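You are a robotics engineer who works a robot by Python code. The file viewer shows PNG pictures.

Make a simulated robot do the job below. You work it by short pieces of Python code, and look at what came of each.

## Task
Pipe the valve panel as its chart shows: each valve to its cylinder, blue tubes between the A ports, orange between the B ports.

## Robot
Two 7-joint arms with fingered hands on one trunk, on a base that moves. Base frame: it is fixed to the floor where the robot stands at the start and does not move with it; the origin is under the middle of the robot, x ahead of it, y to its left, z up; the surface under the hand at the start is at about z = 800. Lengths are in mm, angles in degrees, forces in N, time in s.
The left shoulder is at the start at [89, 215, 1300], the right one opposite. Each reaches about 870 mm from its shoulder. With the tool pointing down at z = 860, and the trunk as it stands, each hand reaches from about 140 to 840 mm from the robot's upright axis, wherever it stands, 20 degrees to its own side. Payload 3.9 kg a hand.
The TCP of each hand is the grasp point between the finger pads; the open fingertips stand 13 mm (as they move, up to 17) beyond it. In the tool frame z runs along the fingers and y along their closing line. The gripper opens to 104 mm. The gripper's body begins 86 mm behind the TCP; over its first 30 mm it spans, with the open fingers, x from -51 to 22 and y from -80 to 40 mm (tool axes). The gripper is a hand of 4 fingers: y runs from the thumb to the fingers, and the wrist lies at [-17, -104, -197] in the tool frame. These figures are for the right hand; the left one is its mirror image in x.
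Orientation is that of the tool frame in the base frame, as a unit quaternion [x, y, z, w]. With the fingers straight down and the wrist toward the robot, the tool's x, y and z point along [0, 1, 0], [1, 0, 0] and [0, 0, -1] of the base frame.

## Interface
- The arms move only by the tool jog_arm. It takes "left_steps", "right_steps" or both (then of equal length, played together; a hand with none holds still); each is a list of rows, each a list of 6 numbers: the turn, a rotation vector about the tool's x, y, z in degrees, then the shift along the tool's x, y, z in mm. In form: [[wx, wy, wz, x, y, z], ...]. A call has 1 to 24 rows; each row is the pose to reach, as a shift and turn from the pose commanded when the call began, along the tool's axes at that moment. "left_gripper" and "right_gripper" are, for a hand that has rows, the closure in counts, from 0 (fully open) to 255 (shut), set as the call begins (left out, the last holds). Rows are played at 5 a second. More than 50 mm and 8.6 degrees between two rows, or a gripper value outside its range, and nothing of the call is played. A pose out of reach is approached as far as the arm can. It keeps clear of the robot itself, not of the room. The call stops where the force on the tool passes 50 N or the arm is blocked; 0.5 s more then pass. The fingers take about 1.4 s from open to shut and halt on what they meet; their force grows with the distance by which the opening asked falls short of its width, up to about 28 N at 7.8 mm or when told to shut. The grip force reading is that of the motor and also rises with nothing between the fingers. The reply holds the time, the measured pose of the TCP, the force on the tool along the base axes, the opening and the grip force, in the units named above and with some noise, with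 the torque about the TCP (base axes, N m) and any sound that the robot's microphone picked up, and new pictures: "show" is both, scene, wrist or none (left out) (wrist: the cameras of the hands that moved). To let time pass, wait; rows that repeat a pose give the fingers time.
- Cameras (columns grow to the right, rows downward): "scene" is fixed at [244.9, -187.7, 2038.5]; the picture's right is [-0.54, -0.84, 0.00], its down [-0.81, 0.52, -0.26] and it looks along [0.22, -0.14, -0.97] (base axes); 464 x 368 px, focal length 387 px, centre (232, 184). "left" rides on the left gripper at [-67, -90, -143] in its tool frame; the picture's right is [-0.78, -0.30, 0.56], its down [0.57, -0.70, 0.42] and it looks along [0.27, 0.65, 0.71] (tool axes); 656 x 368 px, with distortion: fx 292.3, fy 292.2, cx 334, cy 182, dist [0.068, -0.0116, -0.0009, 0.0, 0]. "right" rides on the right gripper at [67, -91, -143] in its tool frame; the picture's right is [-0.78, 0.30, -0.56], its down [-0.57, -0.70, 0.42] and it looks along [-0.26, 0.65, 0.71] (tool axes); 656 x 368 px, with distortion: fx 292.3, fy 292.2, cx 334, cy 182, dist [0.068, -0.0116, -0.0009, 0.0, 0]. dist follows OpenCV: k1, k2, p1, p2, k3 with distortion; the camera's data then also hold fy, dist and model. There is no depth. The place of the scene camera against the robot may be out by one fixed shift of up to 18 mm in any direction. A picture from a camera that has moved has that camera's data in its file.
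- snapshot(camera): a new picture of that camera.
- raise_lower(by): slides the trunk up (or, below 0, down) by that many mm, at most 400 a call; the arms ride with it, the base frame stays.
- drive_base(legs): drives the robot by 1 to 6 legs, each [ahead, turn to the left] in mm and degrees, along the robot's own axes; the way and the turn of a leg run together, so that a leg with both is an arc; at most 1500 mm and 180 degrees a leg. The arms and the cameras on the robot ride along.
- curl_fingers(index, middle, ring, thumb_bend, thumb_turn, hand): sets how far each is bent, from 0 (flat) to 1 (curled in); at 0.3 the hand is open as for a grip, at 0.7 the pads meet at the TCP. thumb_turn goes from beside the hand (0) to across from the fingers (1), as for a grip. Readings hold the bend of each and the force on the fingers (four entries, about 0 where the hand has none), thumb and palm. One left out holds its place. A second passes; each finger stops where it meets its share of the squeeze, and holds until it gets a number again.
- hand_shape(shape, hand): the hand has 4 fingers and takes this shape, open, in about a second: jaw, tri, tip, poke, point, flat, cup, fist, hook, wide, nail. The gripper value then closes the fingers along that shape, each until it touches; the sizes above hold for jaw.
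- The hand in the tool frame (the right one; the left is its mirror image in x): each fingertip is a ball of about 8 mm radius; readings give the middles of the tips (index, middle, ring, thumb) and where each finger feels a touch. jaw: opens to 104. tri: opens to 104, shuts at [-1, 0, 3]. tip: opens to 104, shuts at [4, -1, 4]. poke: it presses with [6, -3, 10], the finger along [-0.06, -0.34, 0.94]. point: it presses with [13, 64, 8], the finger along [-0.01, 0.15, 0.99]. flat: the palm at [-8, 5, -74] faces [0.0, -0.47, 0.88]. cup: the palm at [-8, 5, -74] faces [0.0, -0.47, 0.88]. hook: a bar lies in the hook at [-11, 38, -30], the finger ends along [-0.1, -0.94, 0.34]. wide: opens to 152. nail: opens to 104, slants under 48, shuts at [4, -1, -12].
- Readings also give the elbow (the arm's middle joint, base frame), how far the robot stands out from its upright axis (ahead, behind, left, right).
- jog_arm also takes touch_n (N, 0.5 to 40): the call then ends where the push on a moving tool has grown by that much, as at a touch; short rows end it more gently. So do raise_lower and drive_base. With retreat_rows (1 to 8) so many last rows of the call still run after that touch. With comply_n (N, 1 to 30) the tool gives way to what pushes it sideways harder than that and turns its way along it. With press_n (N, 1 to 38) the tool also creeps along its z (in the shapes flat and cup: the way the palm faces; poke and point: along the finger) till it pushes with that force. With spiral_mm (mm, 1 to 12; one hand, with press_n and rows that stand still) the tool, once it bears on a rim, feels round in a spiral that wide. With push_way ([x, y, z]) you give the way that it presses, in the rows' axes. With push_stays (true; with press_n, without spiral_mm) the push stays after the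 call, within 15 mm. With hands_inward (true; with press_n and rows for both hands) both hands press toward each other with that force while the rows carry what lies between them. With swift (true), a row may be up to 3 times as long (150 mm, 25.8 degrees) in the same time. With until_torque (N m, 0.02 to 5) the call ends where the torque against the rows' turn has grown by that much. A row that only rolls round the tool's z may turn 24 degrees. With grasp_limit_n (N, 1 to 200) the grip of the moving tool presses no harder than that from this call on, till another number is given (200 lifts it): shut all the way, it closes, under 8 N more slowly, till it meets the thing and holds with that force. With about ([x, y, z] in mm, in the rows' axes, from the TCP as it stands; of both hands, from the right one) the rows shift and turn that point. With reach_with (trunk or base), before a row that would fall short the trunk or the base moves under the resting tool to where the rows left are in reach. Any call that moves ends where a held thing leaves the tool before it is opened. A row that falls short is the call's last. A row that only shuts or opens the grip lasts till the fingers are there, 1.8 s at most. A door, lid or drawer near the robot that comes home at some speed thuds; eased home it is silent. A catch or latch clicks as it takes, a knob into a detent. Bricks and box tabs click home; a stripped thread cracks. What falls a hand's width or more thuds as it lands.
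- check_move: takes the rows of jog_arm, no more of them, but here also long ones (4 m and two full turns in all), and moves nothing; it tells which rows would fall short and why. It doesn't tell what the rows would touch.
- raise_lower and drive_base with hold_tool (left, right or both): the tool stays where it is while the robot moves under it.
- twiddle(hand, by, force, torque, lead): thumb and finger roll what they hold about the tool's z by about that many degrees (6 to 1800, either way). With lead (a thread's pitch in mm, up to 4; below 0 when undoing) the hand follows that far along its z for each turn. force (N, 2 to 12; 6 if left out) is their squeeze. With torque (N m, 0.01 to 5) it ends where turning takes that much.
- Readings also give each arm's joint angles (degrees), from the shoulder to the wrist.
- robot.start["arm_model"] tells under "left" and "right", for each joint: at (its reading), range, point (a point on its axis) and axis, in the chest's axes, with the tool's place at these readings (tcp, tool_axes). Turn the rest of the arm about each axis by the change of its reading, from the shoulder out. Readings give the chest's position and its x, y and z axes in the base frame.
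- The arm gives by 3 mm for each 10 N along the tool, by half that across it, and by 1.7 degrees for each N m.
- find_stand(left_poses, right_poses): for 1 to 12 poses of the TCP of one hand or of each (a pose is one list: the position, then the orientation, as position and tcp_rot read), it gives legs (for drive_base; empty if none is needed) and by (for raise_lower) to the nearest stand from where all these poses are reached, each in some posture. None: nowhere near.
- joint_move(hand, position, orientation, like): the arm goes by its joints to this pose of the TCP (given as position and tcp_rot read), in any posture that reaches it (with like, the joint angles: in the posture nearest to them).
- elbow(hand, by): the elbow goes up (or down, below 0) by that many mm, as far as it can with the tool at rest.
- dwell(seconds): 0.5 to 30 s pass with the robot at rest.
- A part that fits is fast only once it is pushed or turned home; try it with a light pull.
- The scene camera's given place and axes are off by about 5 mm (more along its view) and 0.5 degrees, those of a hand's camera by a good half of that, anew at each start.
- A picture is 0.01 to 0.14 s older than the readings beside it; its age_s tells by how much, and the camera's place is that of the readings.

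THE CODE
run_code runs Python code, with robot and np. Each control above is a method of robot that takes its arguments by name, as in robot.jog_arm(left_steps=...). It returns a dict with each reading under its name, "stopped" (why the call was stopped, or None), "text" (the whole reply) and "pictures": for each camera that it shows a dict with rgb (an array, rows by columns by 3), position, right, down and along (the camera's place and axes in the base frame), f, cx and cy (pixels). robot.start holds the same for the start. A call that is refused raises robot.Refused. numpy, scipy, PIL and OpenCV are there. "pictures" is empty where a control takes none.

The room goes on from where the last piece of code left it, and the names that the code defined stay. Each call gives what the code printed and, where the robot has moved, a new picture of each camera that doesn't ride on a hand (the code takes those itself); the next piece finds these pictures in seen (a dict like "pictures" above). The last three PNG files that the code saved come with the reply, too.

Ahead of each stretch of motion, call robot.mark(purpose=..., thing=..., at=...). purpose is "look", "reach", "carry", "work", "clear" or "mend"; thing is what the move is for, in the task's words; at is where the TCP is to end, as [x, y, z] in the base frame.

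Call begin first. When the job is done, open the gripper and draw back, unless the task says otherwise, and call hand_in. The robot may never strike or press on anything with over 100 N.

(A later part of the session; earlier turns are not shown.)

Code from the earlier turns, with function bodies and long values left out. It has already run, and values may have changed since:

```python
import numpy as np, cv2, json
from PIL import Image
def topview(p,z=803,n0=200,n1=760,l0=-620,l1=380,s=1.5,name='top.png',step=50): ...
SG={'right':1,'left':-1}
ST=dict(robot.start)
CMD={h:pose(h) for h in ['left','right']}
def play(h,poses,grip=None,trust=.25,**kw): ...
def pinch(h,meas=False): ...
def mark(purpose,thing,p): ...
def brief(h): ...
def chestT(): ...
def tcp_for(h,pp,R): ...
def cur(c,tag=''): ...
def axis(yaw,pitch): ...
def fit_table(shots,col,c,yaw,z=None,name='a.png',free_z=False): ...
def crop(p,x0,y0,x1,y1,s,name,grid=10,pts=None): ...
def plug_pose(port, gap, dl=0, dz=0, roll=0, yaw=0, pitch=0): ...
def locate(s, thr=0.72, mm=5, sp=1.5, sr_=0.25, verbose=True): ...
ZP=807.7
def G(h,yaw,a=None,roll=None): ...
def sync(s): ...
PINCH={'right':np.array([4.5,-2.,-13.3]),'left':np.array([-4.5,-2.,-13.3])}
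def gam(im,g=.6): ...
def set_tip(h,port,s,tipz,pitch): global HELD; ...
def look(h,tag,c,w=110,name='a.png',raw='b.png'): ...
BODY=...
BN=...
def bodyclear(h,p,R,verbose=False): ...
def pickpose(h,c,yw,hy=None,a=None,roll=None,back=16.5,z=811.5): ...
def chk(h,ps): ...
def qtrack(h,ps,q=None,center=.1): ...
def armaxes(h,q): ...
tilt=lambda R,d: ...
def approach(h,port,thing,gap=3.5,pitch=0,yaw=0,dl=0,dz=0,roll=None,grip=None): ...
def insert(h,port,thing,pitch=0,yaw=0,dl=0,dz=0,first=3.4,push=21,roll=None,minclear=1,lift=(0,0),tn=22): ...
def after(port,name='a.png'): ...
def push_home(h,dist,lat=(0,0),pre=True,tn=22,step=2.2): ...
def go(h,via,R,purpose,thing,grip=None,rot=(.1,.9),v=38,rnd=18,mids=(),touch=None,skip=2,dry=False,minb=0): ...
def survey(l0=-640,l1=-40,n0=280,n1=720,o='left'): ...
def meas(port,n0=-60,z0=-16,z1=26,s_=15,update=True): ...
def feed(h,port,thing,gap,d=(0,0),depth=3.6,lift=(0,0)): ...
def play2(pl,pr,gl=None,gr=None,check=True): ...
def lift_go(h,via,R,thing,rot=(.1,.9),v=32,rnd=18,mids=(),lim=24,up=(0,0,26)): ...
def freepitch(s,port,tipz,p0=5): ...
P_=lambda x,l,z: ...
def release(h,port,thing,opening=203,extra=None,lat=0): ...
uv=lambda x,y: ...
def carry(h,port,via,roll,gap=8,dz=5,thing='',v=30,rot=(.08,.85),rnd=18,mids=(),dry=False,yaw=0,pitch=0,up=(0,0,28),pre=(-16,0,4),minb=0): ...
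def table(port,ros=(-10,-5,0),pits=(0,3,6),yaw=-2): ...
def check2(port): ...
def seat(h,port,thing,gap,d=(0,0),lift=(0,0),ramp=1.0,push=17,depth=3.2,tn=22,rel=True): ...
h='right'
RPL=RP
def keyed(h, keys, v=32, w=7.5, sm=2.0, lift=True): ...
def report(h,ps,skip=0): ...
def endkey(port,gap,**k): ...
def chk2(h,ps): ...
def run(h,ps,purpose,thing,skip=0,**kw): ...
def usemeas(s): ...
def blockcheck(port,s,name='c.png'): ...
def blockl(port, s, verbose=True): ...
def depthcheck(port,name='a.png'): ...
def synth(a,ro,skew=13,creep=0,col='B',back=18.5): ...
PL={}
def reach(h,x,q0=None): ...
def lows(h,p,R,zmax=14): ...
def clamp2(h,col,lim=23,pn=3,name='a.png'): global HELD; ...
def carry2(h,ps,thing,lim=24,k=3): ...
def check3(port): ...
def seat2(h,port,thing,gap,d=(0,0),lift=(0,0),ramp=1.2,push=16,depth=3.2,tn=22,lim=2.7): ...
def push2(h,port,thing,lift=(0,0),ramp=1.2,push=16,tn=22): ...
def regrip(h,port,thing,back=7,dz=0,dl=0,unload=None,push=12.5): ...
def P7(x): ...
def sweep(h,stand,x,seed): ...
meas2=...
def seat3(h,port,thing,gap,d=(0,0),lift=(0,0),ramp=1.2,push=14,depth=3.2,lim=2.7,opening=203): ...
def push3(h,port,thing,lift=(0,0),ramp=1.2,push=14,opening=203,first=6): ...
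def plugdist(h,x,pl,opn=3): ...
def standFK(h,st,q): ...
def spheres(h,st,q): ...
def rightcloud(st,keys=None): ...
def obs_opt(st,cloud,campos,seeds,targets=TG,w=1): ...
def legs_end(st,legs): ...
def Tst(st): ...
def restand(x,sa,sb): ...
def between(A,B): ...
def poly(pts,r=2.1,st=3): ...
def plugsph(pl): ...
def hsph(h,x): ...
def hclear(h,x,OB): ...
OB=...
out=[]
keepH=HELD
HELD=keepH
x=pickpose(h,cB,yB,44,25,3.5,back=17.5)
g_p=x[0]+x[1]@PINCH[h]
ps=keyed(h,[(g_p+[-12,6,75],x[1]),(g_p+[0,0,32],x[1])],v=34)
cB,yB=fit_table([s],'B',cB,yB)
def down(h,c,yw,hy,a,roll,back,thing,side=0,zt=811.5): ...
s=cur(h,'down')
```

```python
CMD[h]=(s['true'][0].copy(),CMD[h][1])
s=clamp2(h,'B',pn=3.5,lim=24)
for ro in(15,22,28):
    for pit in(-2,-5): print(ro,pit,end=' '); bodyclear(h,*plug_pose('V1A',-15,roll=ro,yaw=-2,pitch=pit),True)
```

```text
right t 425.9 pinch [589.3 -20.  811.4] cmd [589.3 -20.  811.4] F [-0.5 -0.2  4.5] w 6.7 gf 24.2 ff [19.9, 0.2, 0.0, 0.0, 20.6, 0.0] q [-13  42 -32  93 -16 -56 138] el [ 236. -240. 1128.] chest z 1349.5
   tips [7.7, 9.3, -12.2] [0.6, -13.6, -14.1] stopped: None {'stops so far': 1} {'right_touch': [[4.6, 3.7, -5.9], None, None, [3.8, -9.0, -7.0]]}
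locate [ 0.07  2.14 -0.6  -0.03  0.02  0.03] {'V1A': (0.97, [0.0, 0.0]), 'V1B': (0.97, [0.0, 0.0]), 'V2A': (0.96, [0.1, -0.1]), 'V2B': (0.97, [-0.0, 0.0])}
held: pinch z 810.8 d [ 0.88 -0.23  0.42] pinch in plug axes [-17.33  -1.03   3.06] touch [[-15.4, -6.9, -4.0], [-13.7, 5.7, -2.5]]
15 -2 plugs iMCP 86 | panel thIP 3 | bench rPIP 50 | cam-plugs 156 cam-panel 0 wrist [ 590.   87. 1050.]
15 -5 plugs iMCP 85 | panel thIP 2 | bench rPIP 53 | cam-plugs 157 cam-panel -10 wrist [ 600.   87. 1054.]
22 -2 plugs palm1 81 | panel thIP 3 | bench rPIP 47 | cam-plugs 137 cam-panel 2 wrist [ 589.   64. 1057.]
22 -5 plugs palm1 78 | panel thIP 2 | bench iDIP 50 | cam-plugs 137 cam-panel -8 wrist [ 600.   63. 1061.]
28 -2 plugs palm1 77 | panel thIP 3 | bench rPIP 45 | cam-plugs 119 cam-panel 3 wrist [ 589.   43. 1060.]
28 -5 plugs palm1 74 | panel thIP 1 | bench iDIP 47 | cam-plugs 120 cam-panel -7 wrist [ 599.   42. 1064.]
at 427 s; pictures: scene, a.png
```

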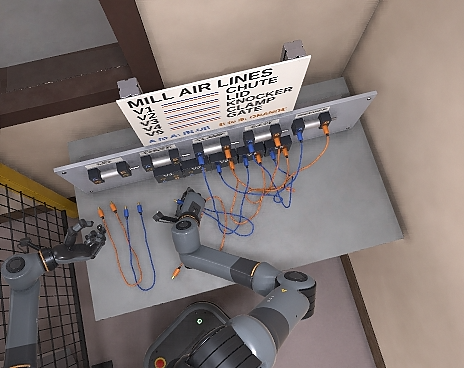

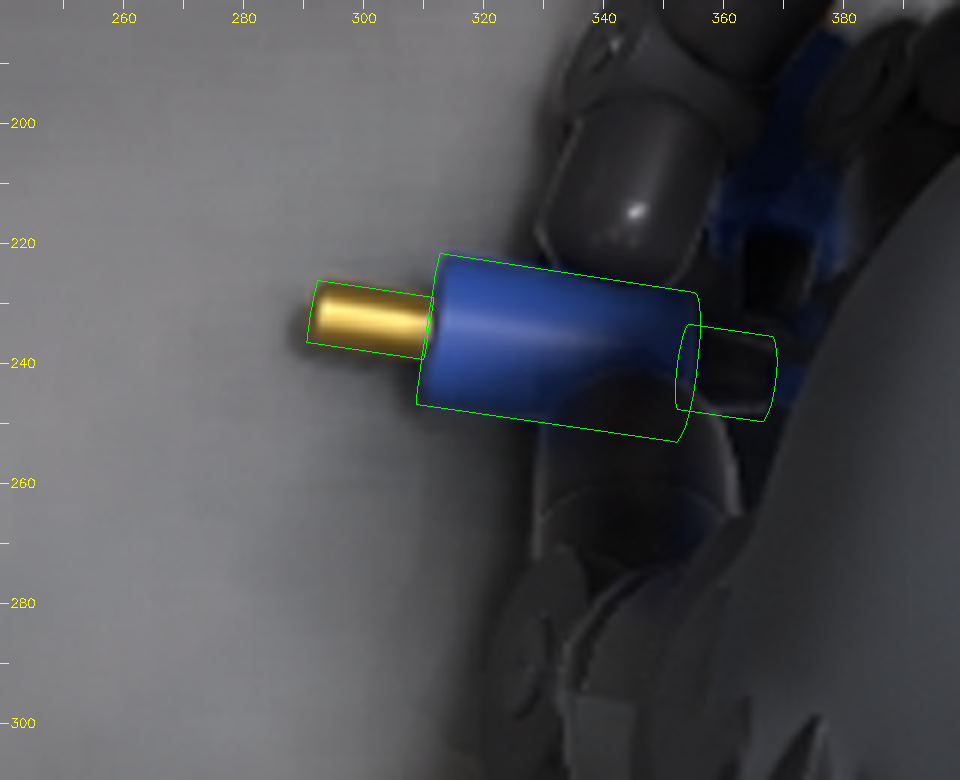

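```python
g=pinch(h); R0=CMD[h][1]
keys=[(g+[0,0,16],R0),([560,10,858],RPL(50,3,4)),([520,75,885],RPL(40,5,10))]
ps=keyed(h,keys,v=26)
def leftclear(ps):
    stc=(chestT()[0][0],chestT()[0][1],np.degrees(np.arctan2(*chestT()[1][1::-1,0])),chestT()[0][2]); SL=spheres('left',stc,np.array(ST['left_joint angles']))[0]
    return int(min(between(spheres('right',stc,q[:7])[0],SL) for q in qtrack(h,ps,center=0)))
print('left',leftclear(ps))
if report(h,ps) and leftclear(ps)>20:
    r=carry2(h,ps,'blue tube to V1 A')
    sc,so=survey(l0=-280,l1=200,n0=320,n1=720)
    Image.fromarray(gam(topview(so['pk'],z=806,l0=-280,l1=200,n0=320,n1=720,s=2.2,name=None,step=50),.8)).save('c.png')
```

```text
left 96
8 rows every row is in reach | cam 99 arm 61 body 41 j6 -81 j2 31
right t 427.6 pinch [568.7  -1.2 845.1] cmd [570.1   0.9 846.7] F [-0.9 -0.2 -1.3] w 3.1 gf 23.9 ff [22.4, 0.0, 0.1, 0.1, 20.9, 0.0] q [-16  41 -29 102 -15 -64 138] el [ 222. -243. 1128.] chest z 1349.5
   tips [7.9, 7.9, -11.2] [-1.1, -12.8, -13.2] stopped: None {'stops so far': 1} {'right_touch': [[4.0, 3.4, -7.6], None, None, [1.0, -7.4, -7.6]]}
right t 428.8 pinch [519.   73.2 884. ] cmd [520.  75. 885.] F [-0.7 -0.7  0. ] w 3.0 gf 24.0 ff [22.1, 0.0, 0.0, 0.1, 21.0, 0.0] q [-15  30 -32 112 -17 -81 144] el [ 200. -202. 1097.] chest z 1349.0
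   tips [7.9, 7.9, -11.2] [-1.1, -12.8, -13.2] stopped: None {'stops so far': 1} {'right_touch': [[4.5, 3.9, -6.9], None, None, [0.7, -8.0, -7.6]]}
at 429 s; pictures: scene, a.png, b.png, c.png
```

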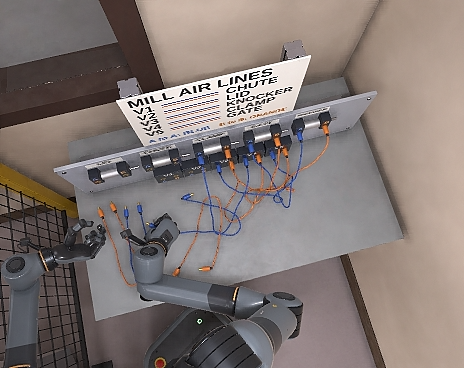

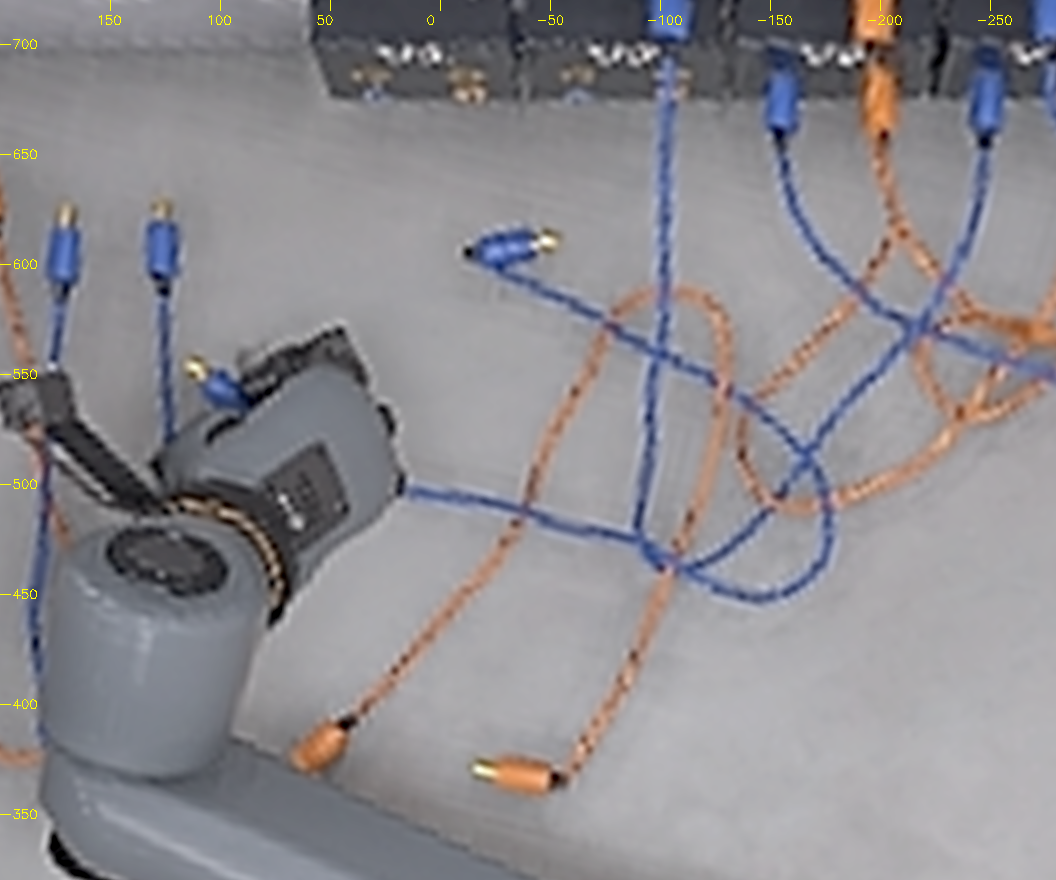

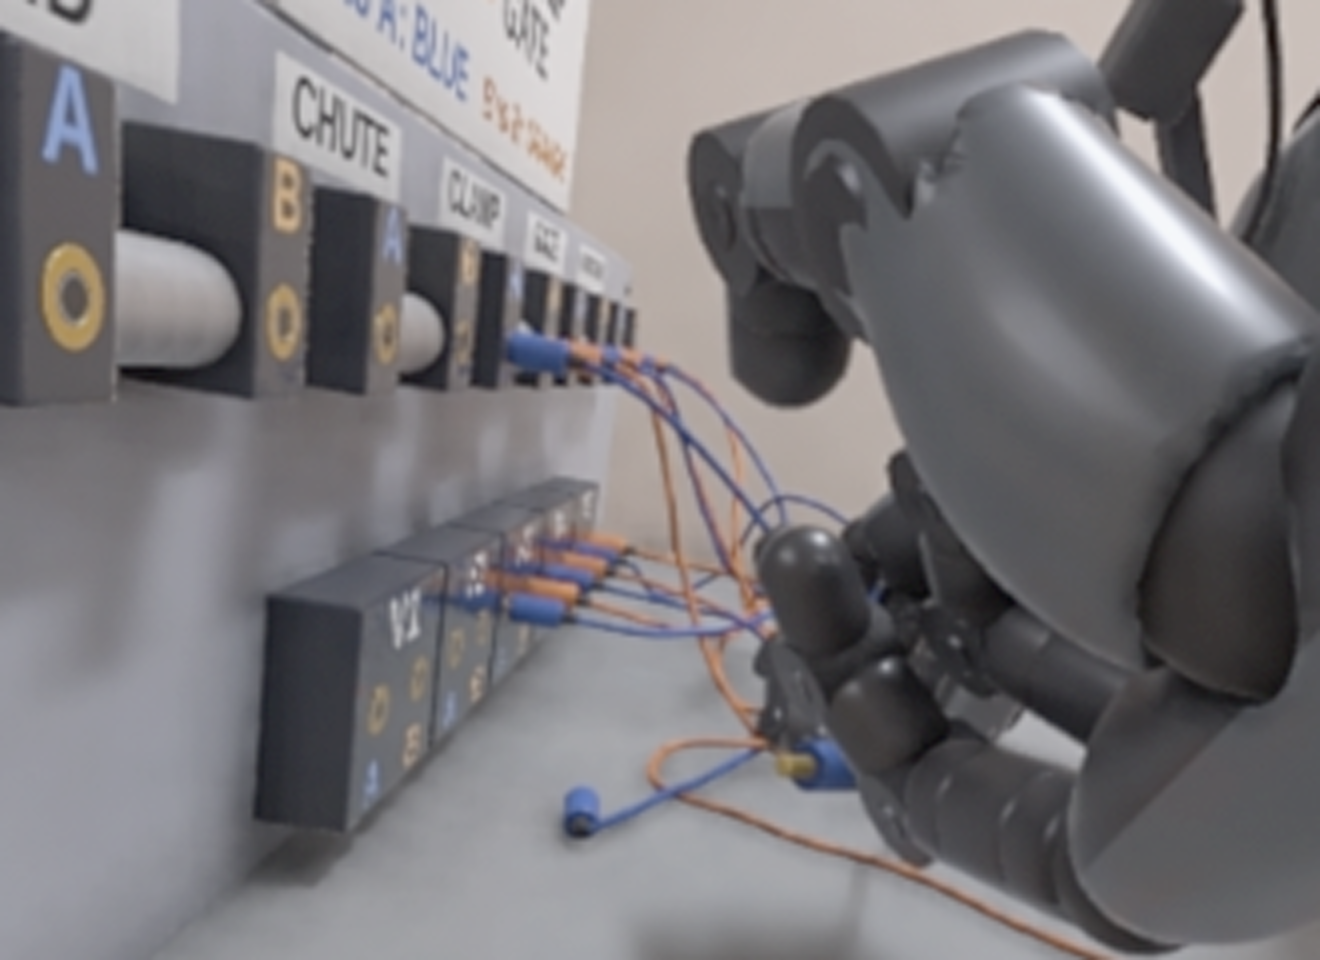

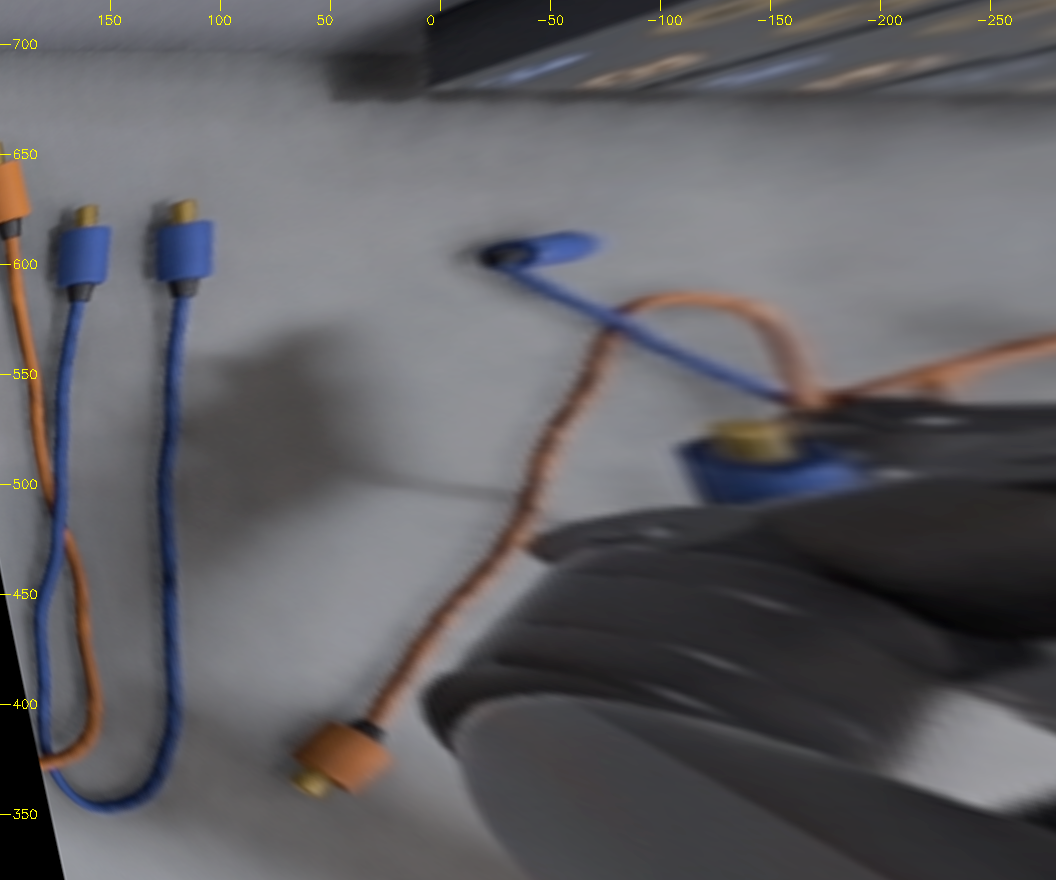

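```python
ps=keyed(h,[([455,165,880],RPL(58,4,10))],v=22)
print('left',leftclear(ps))
if leftclear(ps)>15:
    r=run(h,ps,'work','blue tube for V1 - CHUTE: draw it straight',touch_n=6)
    sc,so=survey(l0=-280,l1=200,n0=320,n1=720)
```

```text
left 63
8 rows every row is in reach | cam 99 arm 61 body 53 j6 -81 j2 28
right t 433.7 pinch [454.3 163.4 877. ] cmd [455. 165. 880.] F [1.4 0.2 0.1] w 3.1 gf 23.8 ff [22.6, 0.0, 0.0, 0.1, 21.3, 0.0] q [-11  29 -45 112 -21 -79 139] el [ 206. -183. 1086.] chest z 1349.1
   tips [7.9, 7.9, -11.2] [-1.1, -12.8, -13.2] stopped: None {'stops so far': 1} {'right_touch': [[4.0, 3.0, -6.8], None, None, [-0.3, -7.5, -6.9]]}
at 434 s; pictures: scene, a.png, b.png
```

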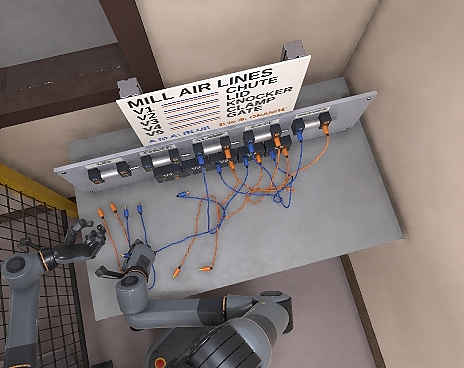

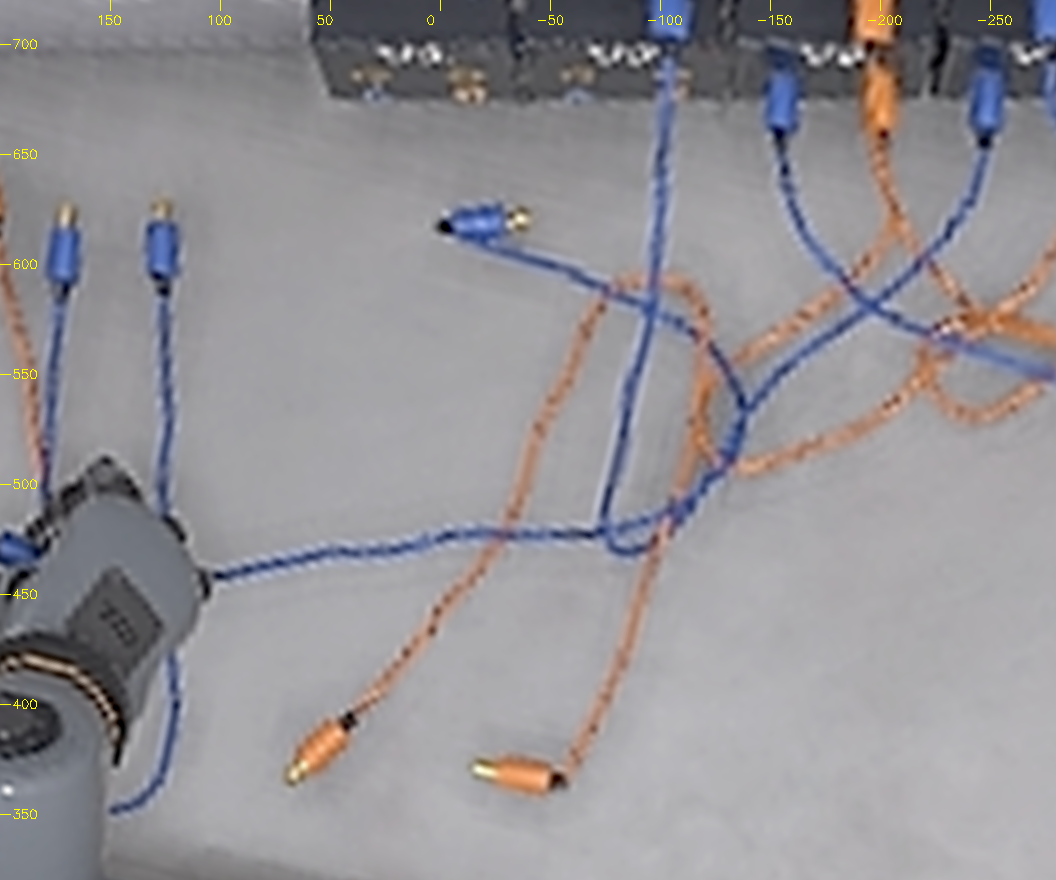

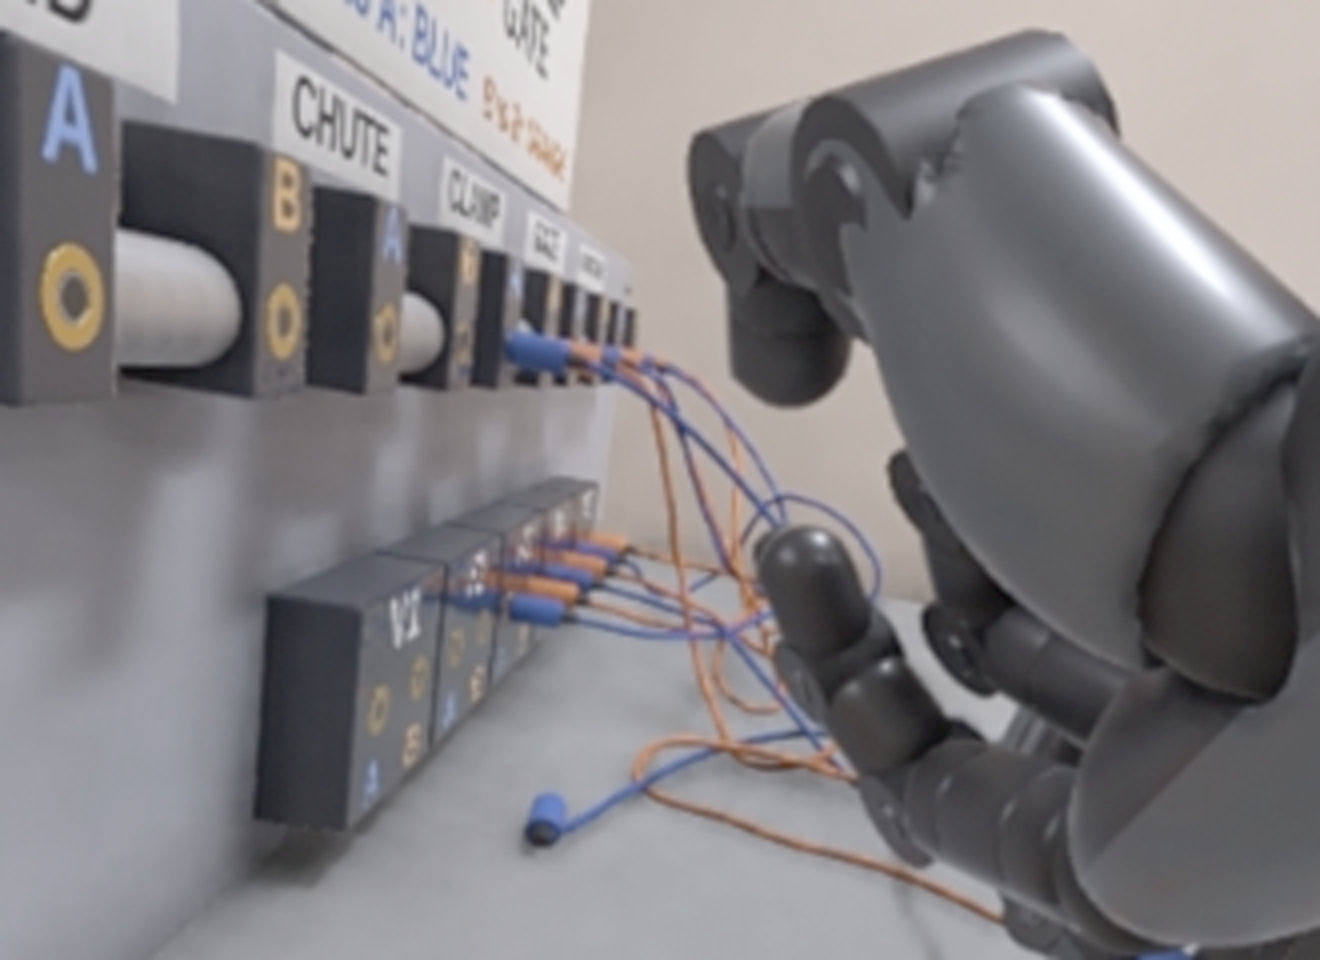

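```python
E=endkey('V1A',13,dz=0,roll=20,yaw=-1,pitch=-2)
ps=keyed(h,[([530,95,890],RPL(28,3,15)),([595,28,872],RPL(3,0,20)),E],v=30)
print('left',leftclear(ps))
r=run(h,ps,'carry','blue tube to V1 A')
if r and not r['stopped']: s,so=meas2('V1A')
```

```text
left 56
11 rows every row is in reach | cam 12 arm 61 body 31 j6 -94 j2 18
right t 436.3 pinch [625.5  17.5 861.6] cmd [626.2  19.8 861.7] F [-0.  -0.3  0.6] w 3.2 gf 23.9 ff [23.3, 0.0, 0.0, 0.1, 22.1, 0.1] q [  3  18 -11  88  -2 -93 157] el [ 265. -111. 1074.] chest z 1349.5
   tips [7.9, 7.9, -11.2] [-1.1, -12.8, -13.2] stopped: None {'stops so far': 1} {'right_touch': [[3.4, 2.9, -6.0], None, None, [0.7, -8.1, -7.8]]}
locate [-0.38  1.35 -1.   -0.22 -0.34  0.19] {'CHUTEA': (0.92, [-0.2, -0.2]), 'V1A': (0.81, [0.0, -0.0]), 'V1B': (0.77, [0.3, 0.6]), 'V2A': (0.86, [0.2, -0.6]), 'V2B': (0.84, [-0.1, 0.2])}
obs [ 0.38 -0.7   2.15 -0.12 -0.01 -0.03] 6
slip [-0.8   1.44  2.8 ] 2.9 0.3 | yaw 2.1 pitch -1.4 tip-port [-14.66   2.26   2.42]
at 436 s; pictures: scene, a.png, b.png
```

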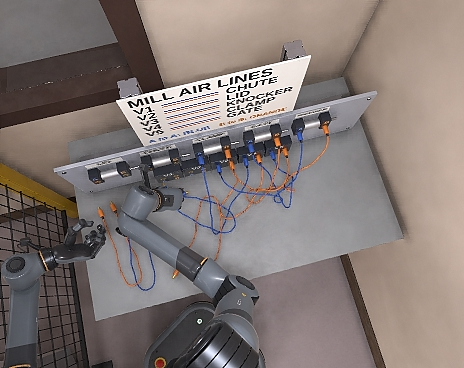

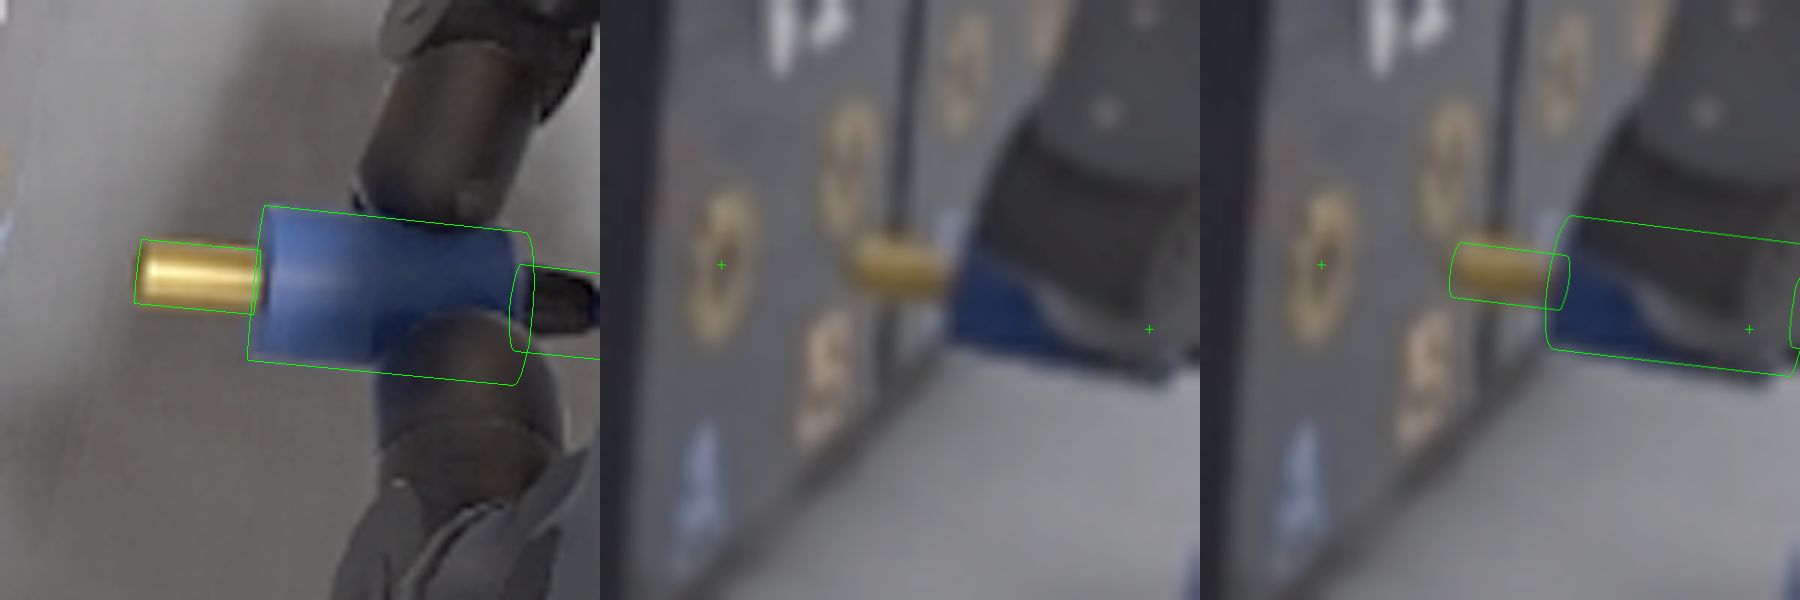

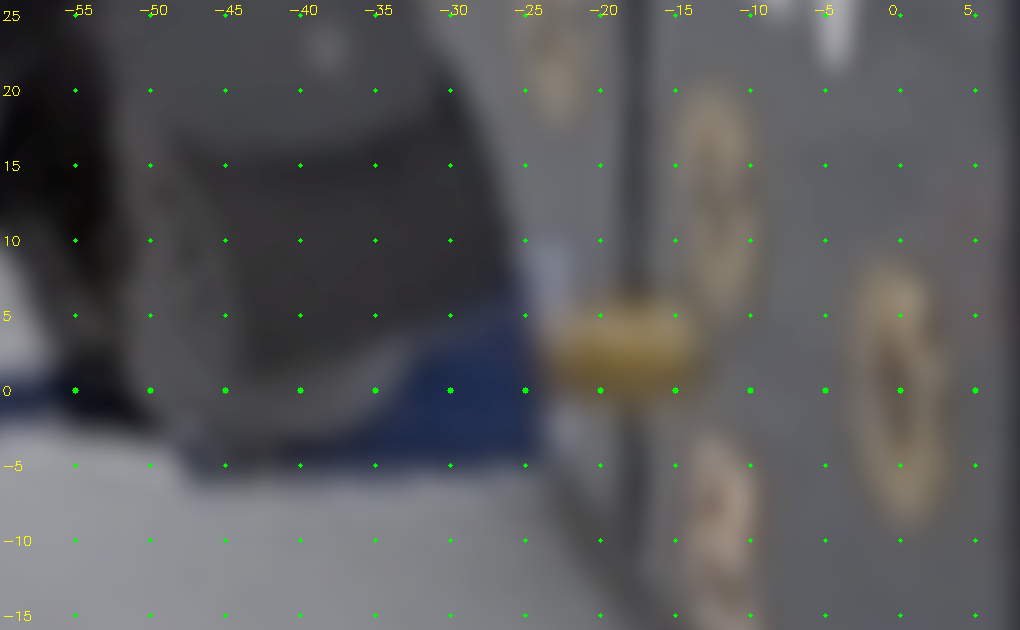

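```python
set_tip(h,'V1A',s,3.3,3.3)
for ro in(20,25):
    for pit in(2,4): print(ro,pit,end=' '); bodyclear(h,*plug_pose('V1A',-15,roll=ro,yaw=-2,pitch=pit),True)
approach(h,'V1A','blue tube to V1 A',gap=4.5,pitch=4.2,yaw=-2,dl=-.2,dz=-.2,roll=22)
s,so=check3('V1A')
```

```text
tip-port [-14.64   2.56   3.3 ] yaw 4.4 pitch 3.3 pinch in plug axes [-16.7  -1.3   1.7] d [ 0.86 -0.34  0.37]
20 2 plugs palm1 88 | panel thIP -0 | bench rPIP 47 | cam-plugs 140 cam-panel -5 wrist [ 598.   76. 1054.]
20 4 plugs palm1 89 | panel thIP 0 | bench rPIP 44 | cam-plugs 139 cam-panel 2 wrist [ 591.   76. 1051.]
25 2 plugs palm1 83 | panel thIP -0 | bench rPIP 45 | cam-plugs 126 cam-panel -4 wrist [ 597.   59. 1058.]
25 4 plugs palm1 85 | panel thIP 0 | bench rPIP 43 | cam-plugs 125 cam-panel 3 wrist [ 590.   59. 1055.]
right t 437.4 pinch [636.5  20.2 858.1] cmd [635.2  20.2 856.3] F [-0.3  0.1 -0.4] w 3.2 gf 24.2 ff [23.3, 0.0, 0.0, 0.1, 22.2, 0.1] q [  6  15  -7  84  -4 -92 161] el [ 266.  -92. 1072.] chest z 1349.2
   tips [7.9, 7.9, -11.2] [-1.1, -12.8, -13.2] stopped: None {'stops so far': 1} {'right_touch': [[3.2, 2.7, -7.0], None, None, [1.5, -8.1, -7.8]]}
locate [0. 0. 0. 0. 0. 0.] {}
hand cam: tip-port [-3.69  0.02  0.52] yaw -1.8 cam-port [ -5.   9. 164.]
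free pitch -3.3 yaw -2.0 tip [-3.94  0.02 -0.02]
at 437 s; pictures: scene, a.png, b.png
```

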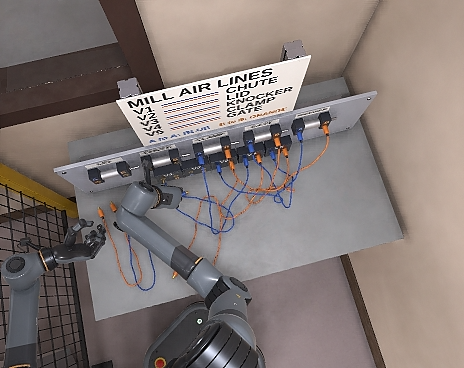

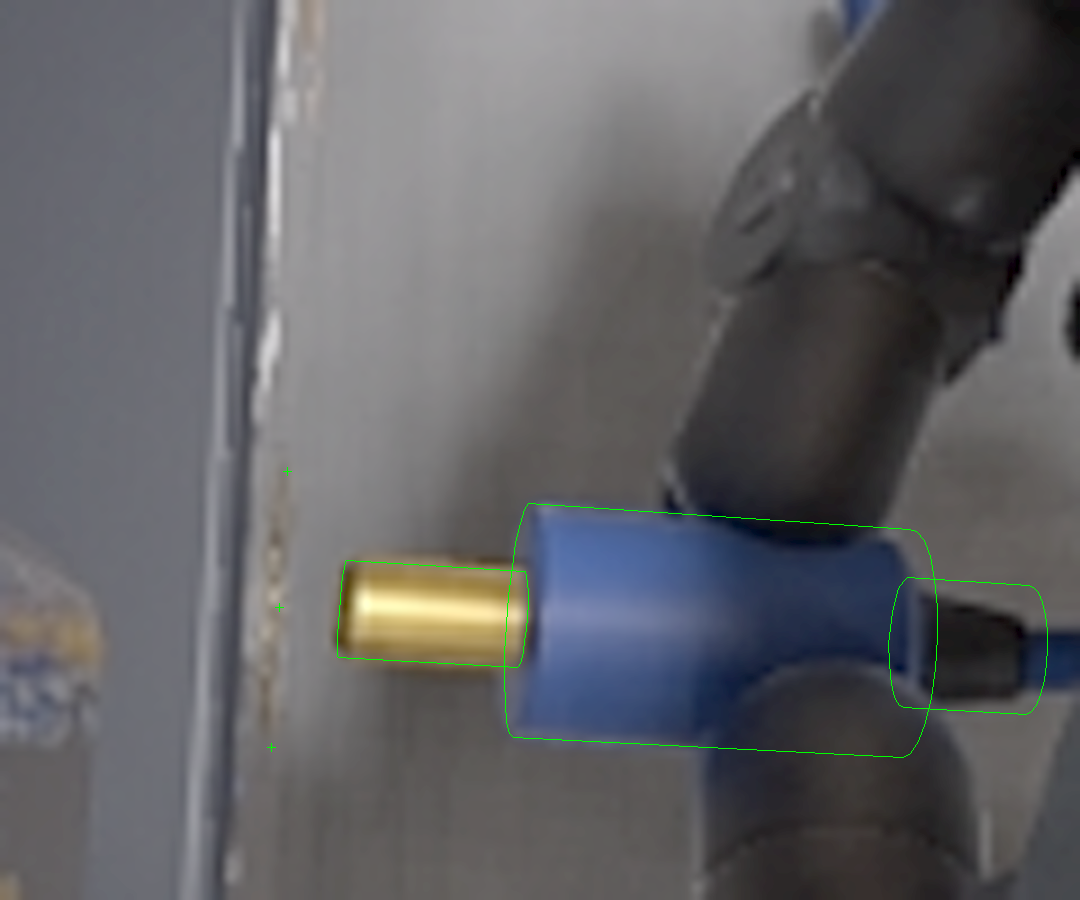

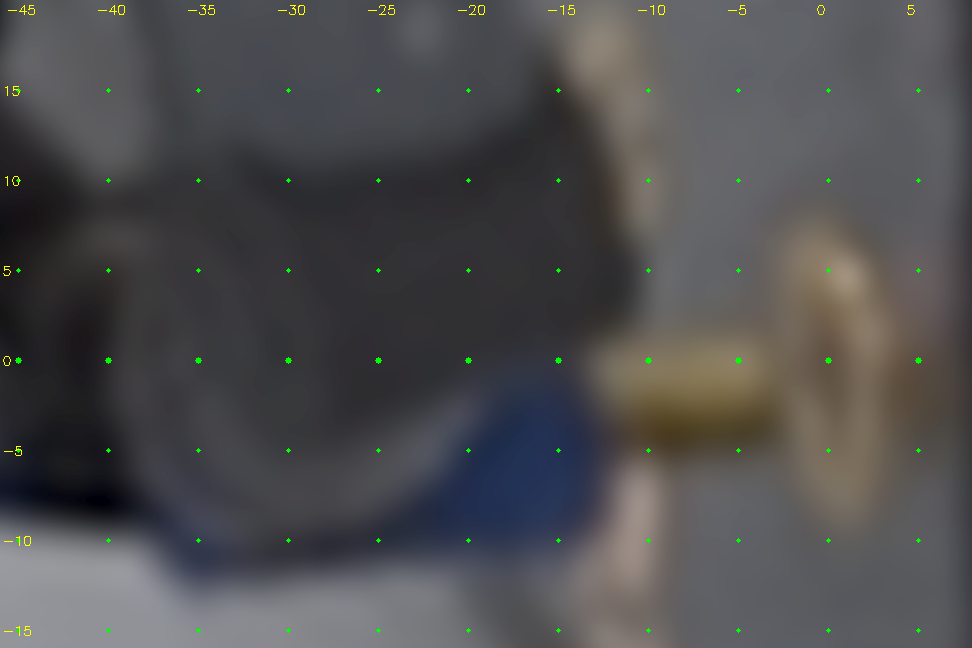

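```python
ok=seat3(h,'V1A','blue tube into V1 A',3.7,d=(-.1,1.5),lift=(0,2.8),push=13); print(ok)
s,so=after('V1A')
```

```text
fed F [-2.1  0.6 -1.5] None thumb [-1.1, -12.8, -13.2]
at seal F [-5.2 -0.6 -2. ] ff [25.9, 0.0, 0.1, 0.1, 24.5, 0.1] None
STOP/short: None [-8.  -2.5 -0.2]
right t 441.3 pinch [653.3  18.8 860.5] cmd [661.1  21.3 860.6] F [-17.3  -1.1  -0.3] w 2.3 gf 28.1 ff [28.2, 0.0, 0.0, 0.0, 24.9, 0.1] q [  9  16  -6  80  -2 -92 159] el [ 281.  -88. 1078.] chest z 1348.8
   tips [7.9, 7.9, -11.2] [-3.4, -11.3, -13.4] stopped: None {'heard': 'snap', 'stops so far': 1} {'right_touch': [[4.3, 4.2, -8.3], None, None, [-1.1, -5.4, -8.4]]}
HEARD snap moved [ 5.  -1.8 -0.2]
PULL [ 4.6 -2.3 -0.8] pinch [651.3  18.7 860.9]
True
at 443 s; pictures: scene, a.png
```

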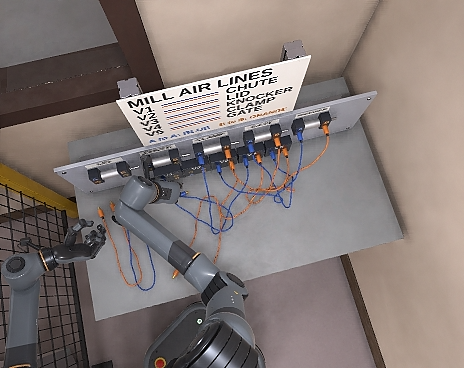

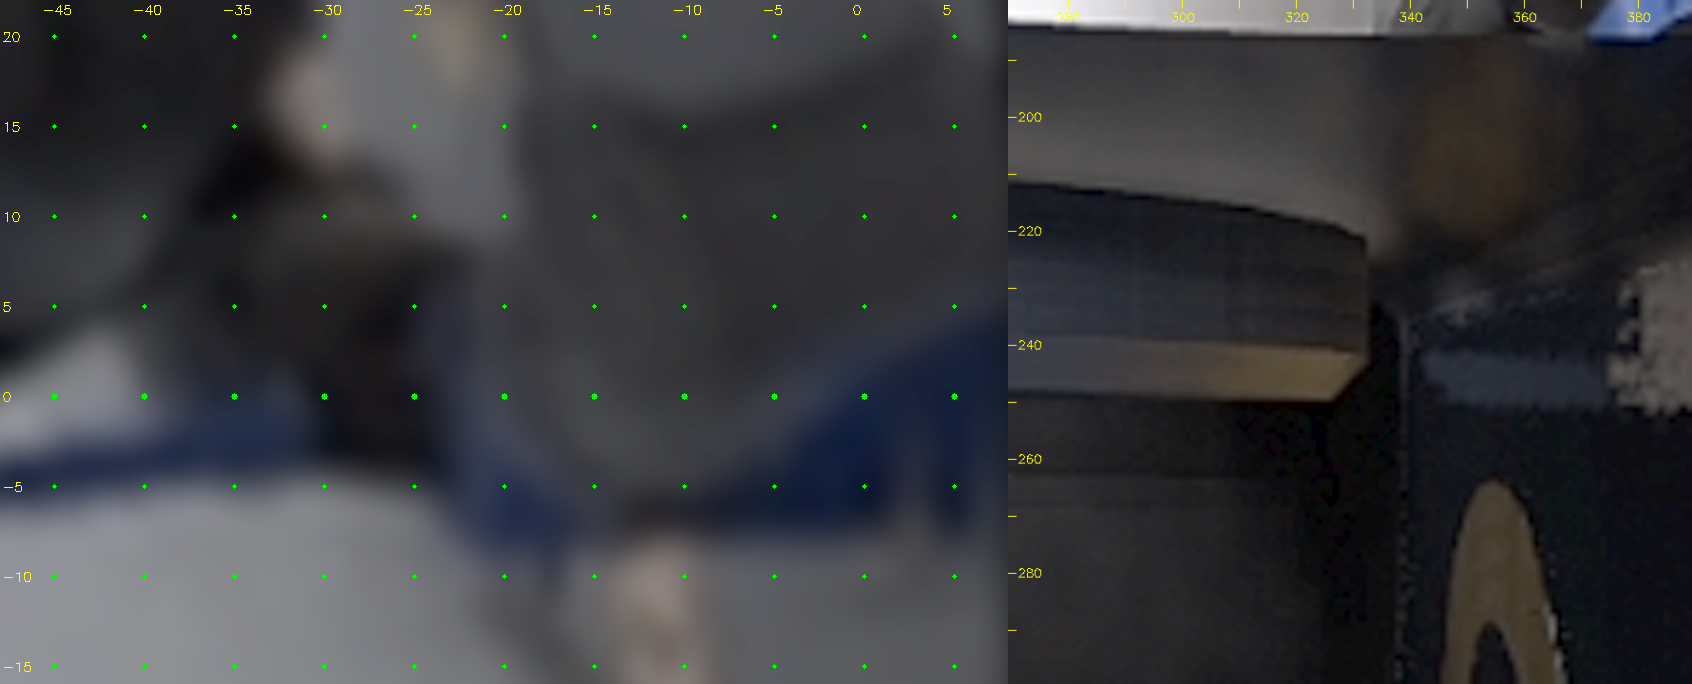

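```python
sc,so=survey(l0=-240,l1=160,n0=330,n1=720)
Image.fromarray(gam(topview(so['pk'],z=806,l0=-240,l1=160,n0=330,n1=720,s=2.2,name=None,step=50),.8)).save('c.png')
```

```text
at 443 s; pictures: a.png, b.png, c.png
```

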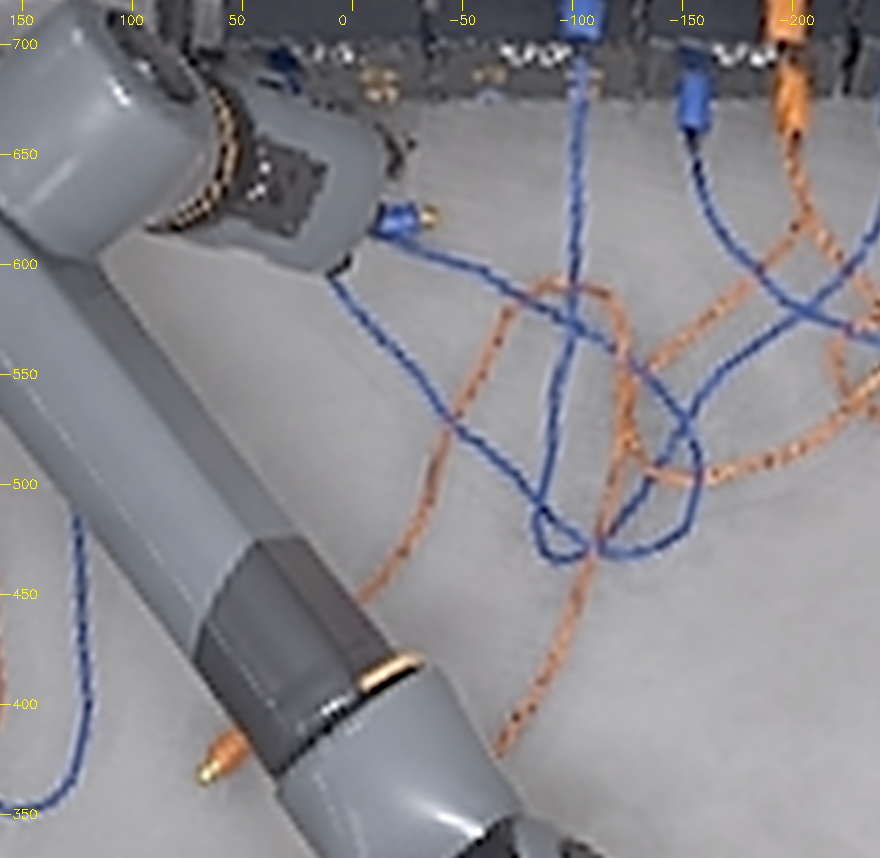

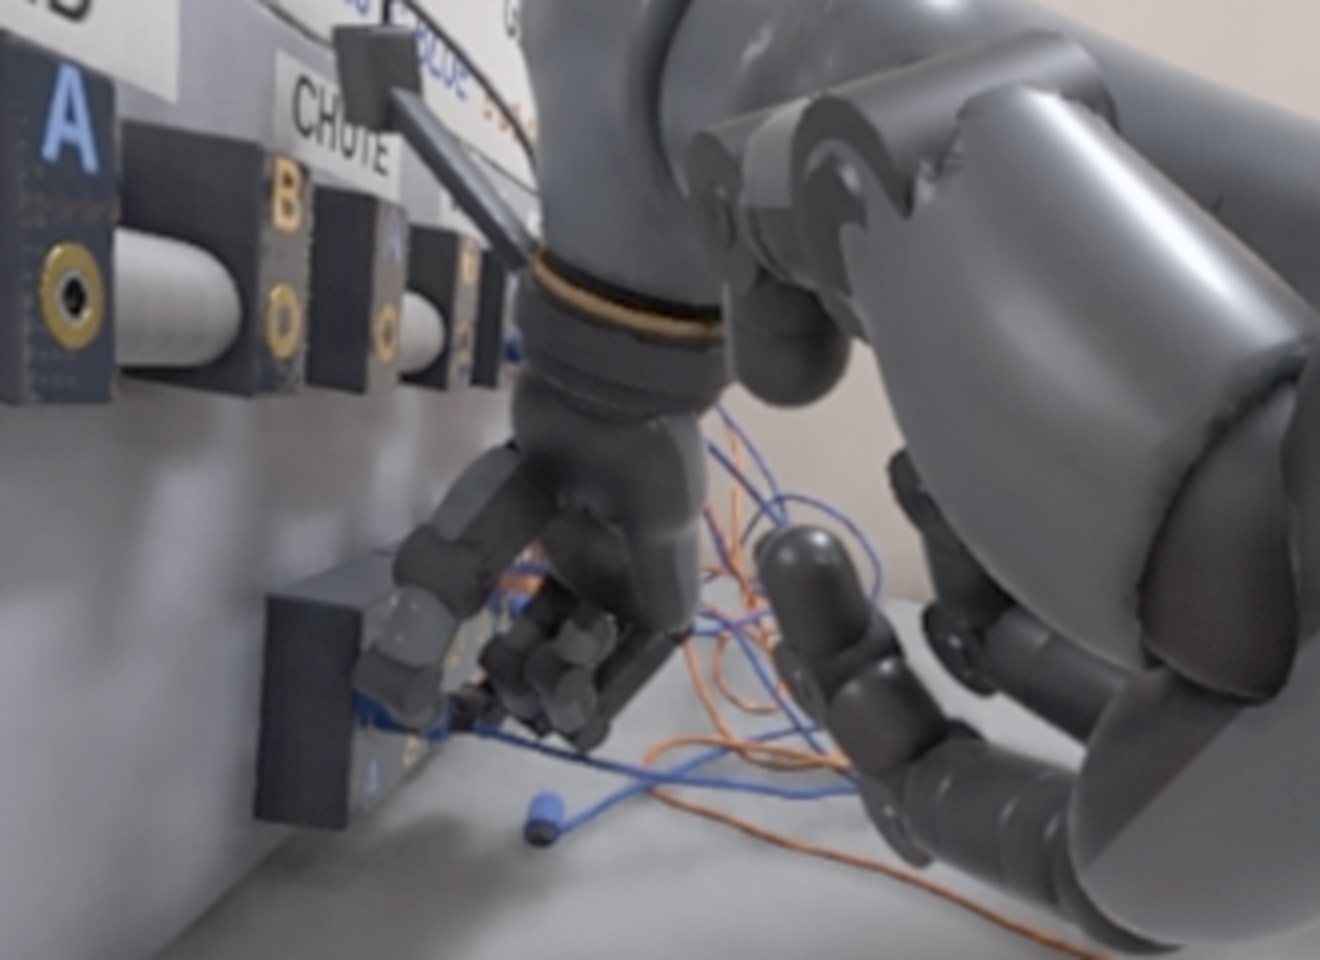

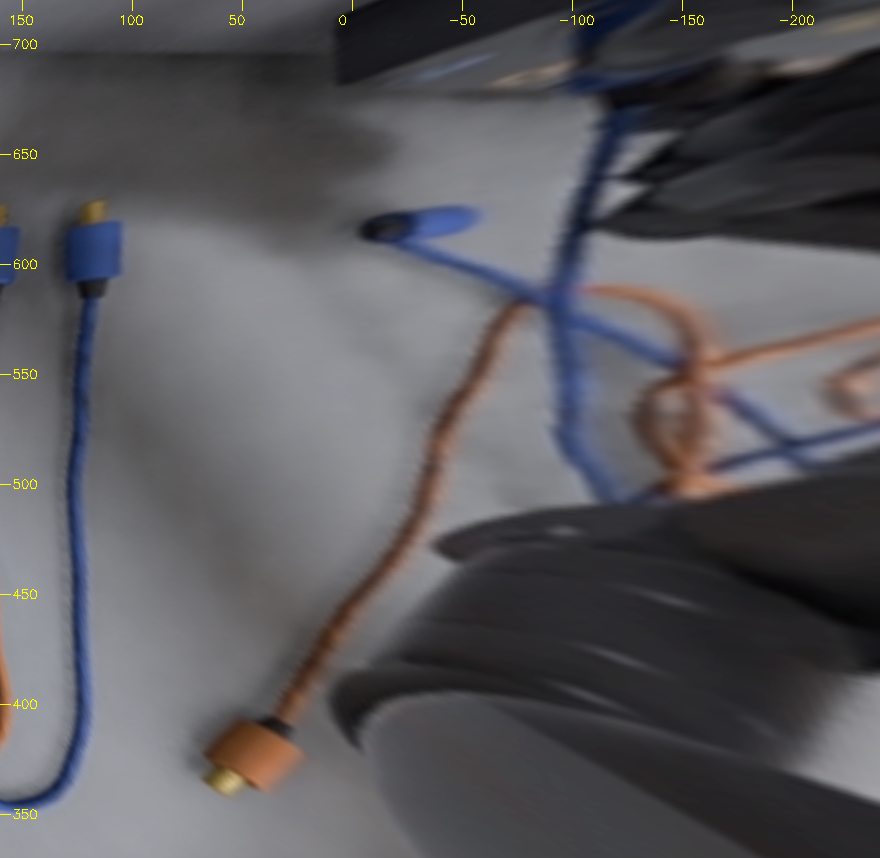

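```python
g=pinch(h); R0=CMD[h][1]; Rs=G(h,66,10,2)
keys=[(g+[-14,0,16],R0),([600,8,893],G(h,0,27,20)),([585,-30,880],G(h,45,16,7)),([592,-54,848],Rs)]
ps=keyed(h,keys,v=34,w=8); print('left',leftclear(ps))
bodyclear(h,tcp_for(h,[598,-57,811],Rs),Rs,True); print(lows(h,tcp_for(h,[598,-57,811],Rs),Rs,25))
r=run(h,ps,'mend','blue tube of V1 A: lay its folded plug straight',skip=1,grip=218)
if r:
    s=look(h,'strand',[590,-50],w=70,name='b.png',raw='c.png'); sync(s)
```

```text
left 79
plugs rP 36 | panel iP 17 | bench thD 6 | cam-plugs 128 cam-panel 99 wrist [489. -67. 992.]
[('thIP', [569, -51], 10, np.float64(9.2)), ('thD', [578, -54], 8, np.float64(6.0)), ('iDIP', [622, -64], 8, np.float64(9.4)), ('iPIP', [640, -74], 10, np.float64(22.2)), ('mPIP', [622, -88], 10, np.float64(15.9)), ('mDIP', [597, -77], 9, np.float64(19.8)), ('rPIP', [609, -107], 10, np.float64(15.2)), ('rDIP', [589, -97], 9, np.float64(19.1))]
15 rows every row is in reach | cam 14 arm 54 body 19 j6 -94 j2 15
right t 446.9 pinch [592.3 -55.4 848.7] cmd [592. -54. 848.] F [-0.8  0.3 -0.6] w 14.3 gf 0.1 ff [0.1, 0.1, 0.1, 0.0, 0.0, 0.0] q [-18  50 -23 102  -2 -54 101] el [ 237. -274. 1155.] chest z 1349.0
   tips [8.4, 14.4, -12.1] [-0.2, -15.8, -12.8] stopped: None {'stops so far': 1} {}
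locate [ 0.32 -0.   -0.45 -0.03  0.02  0.05] {'V1B': (0.96, [-0.1, -0.1]), 'V2A': (0.97, [0.1, 0.1])}
at 447 s; pictures: scene, c.png, b.png
```

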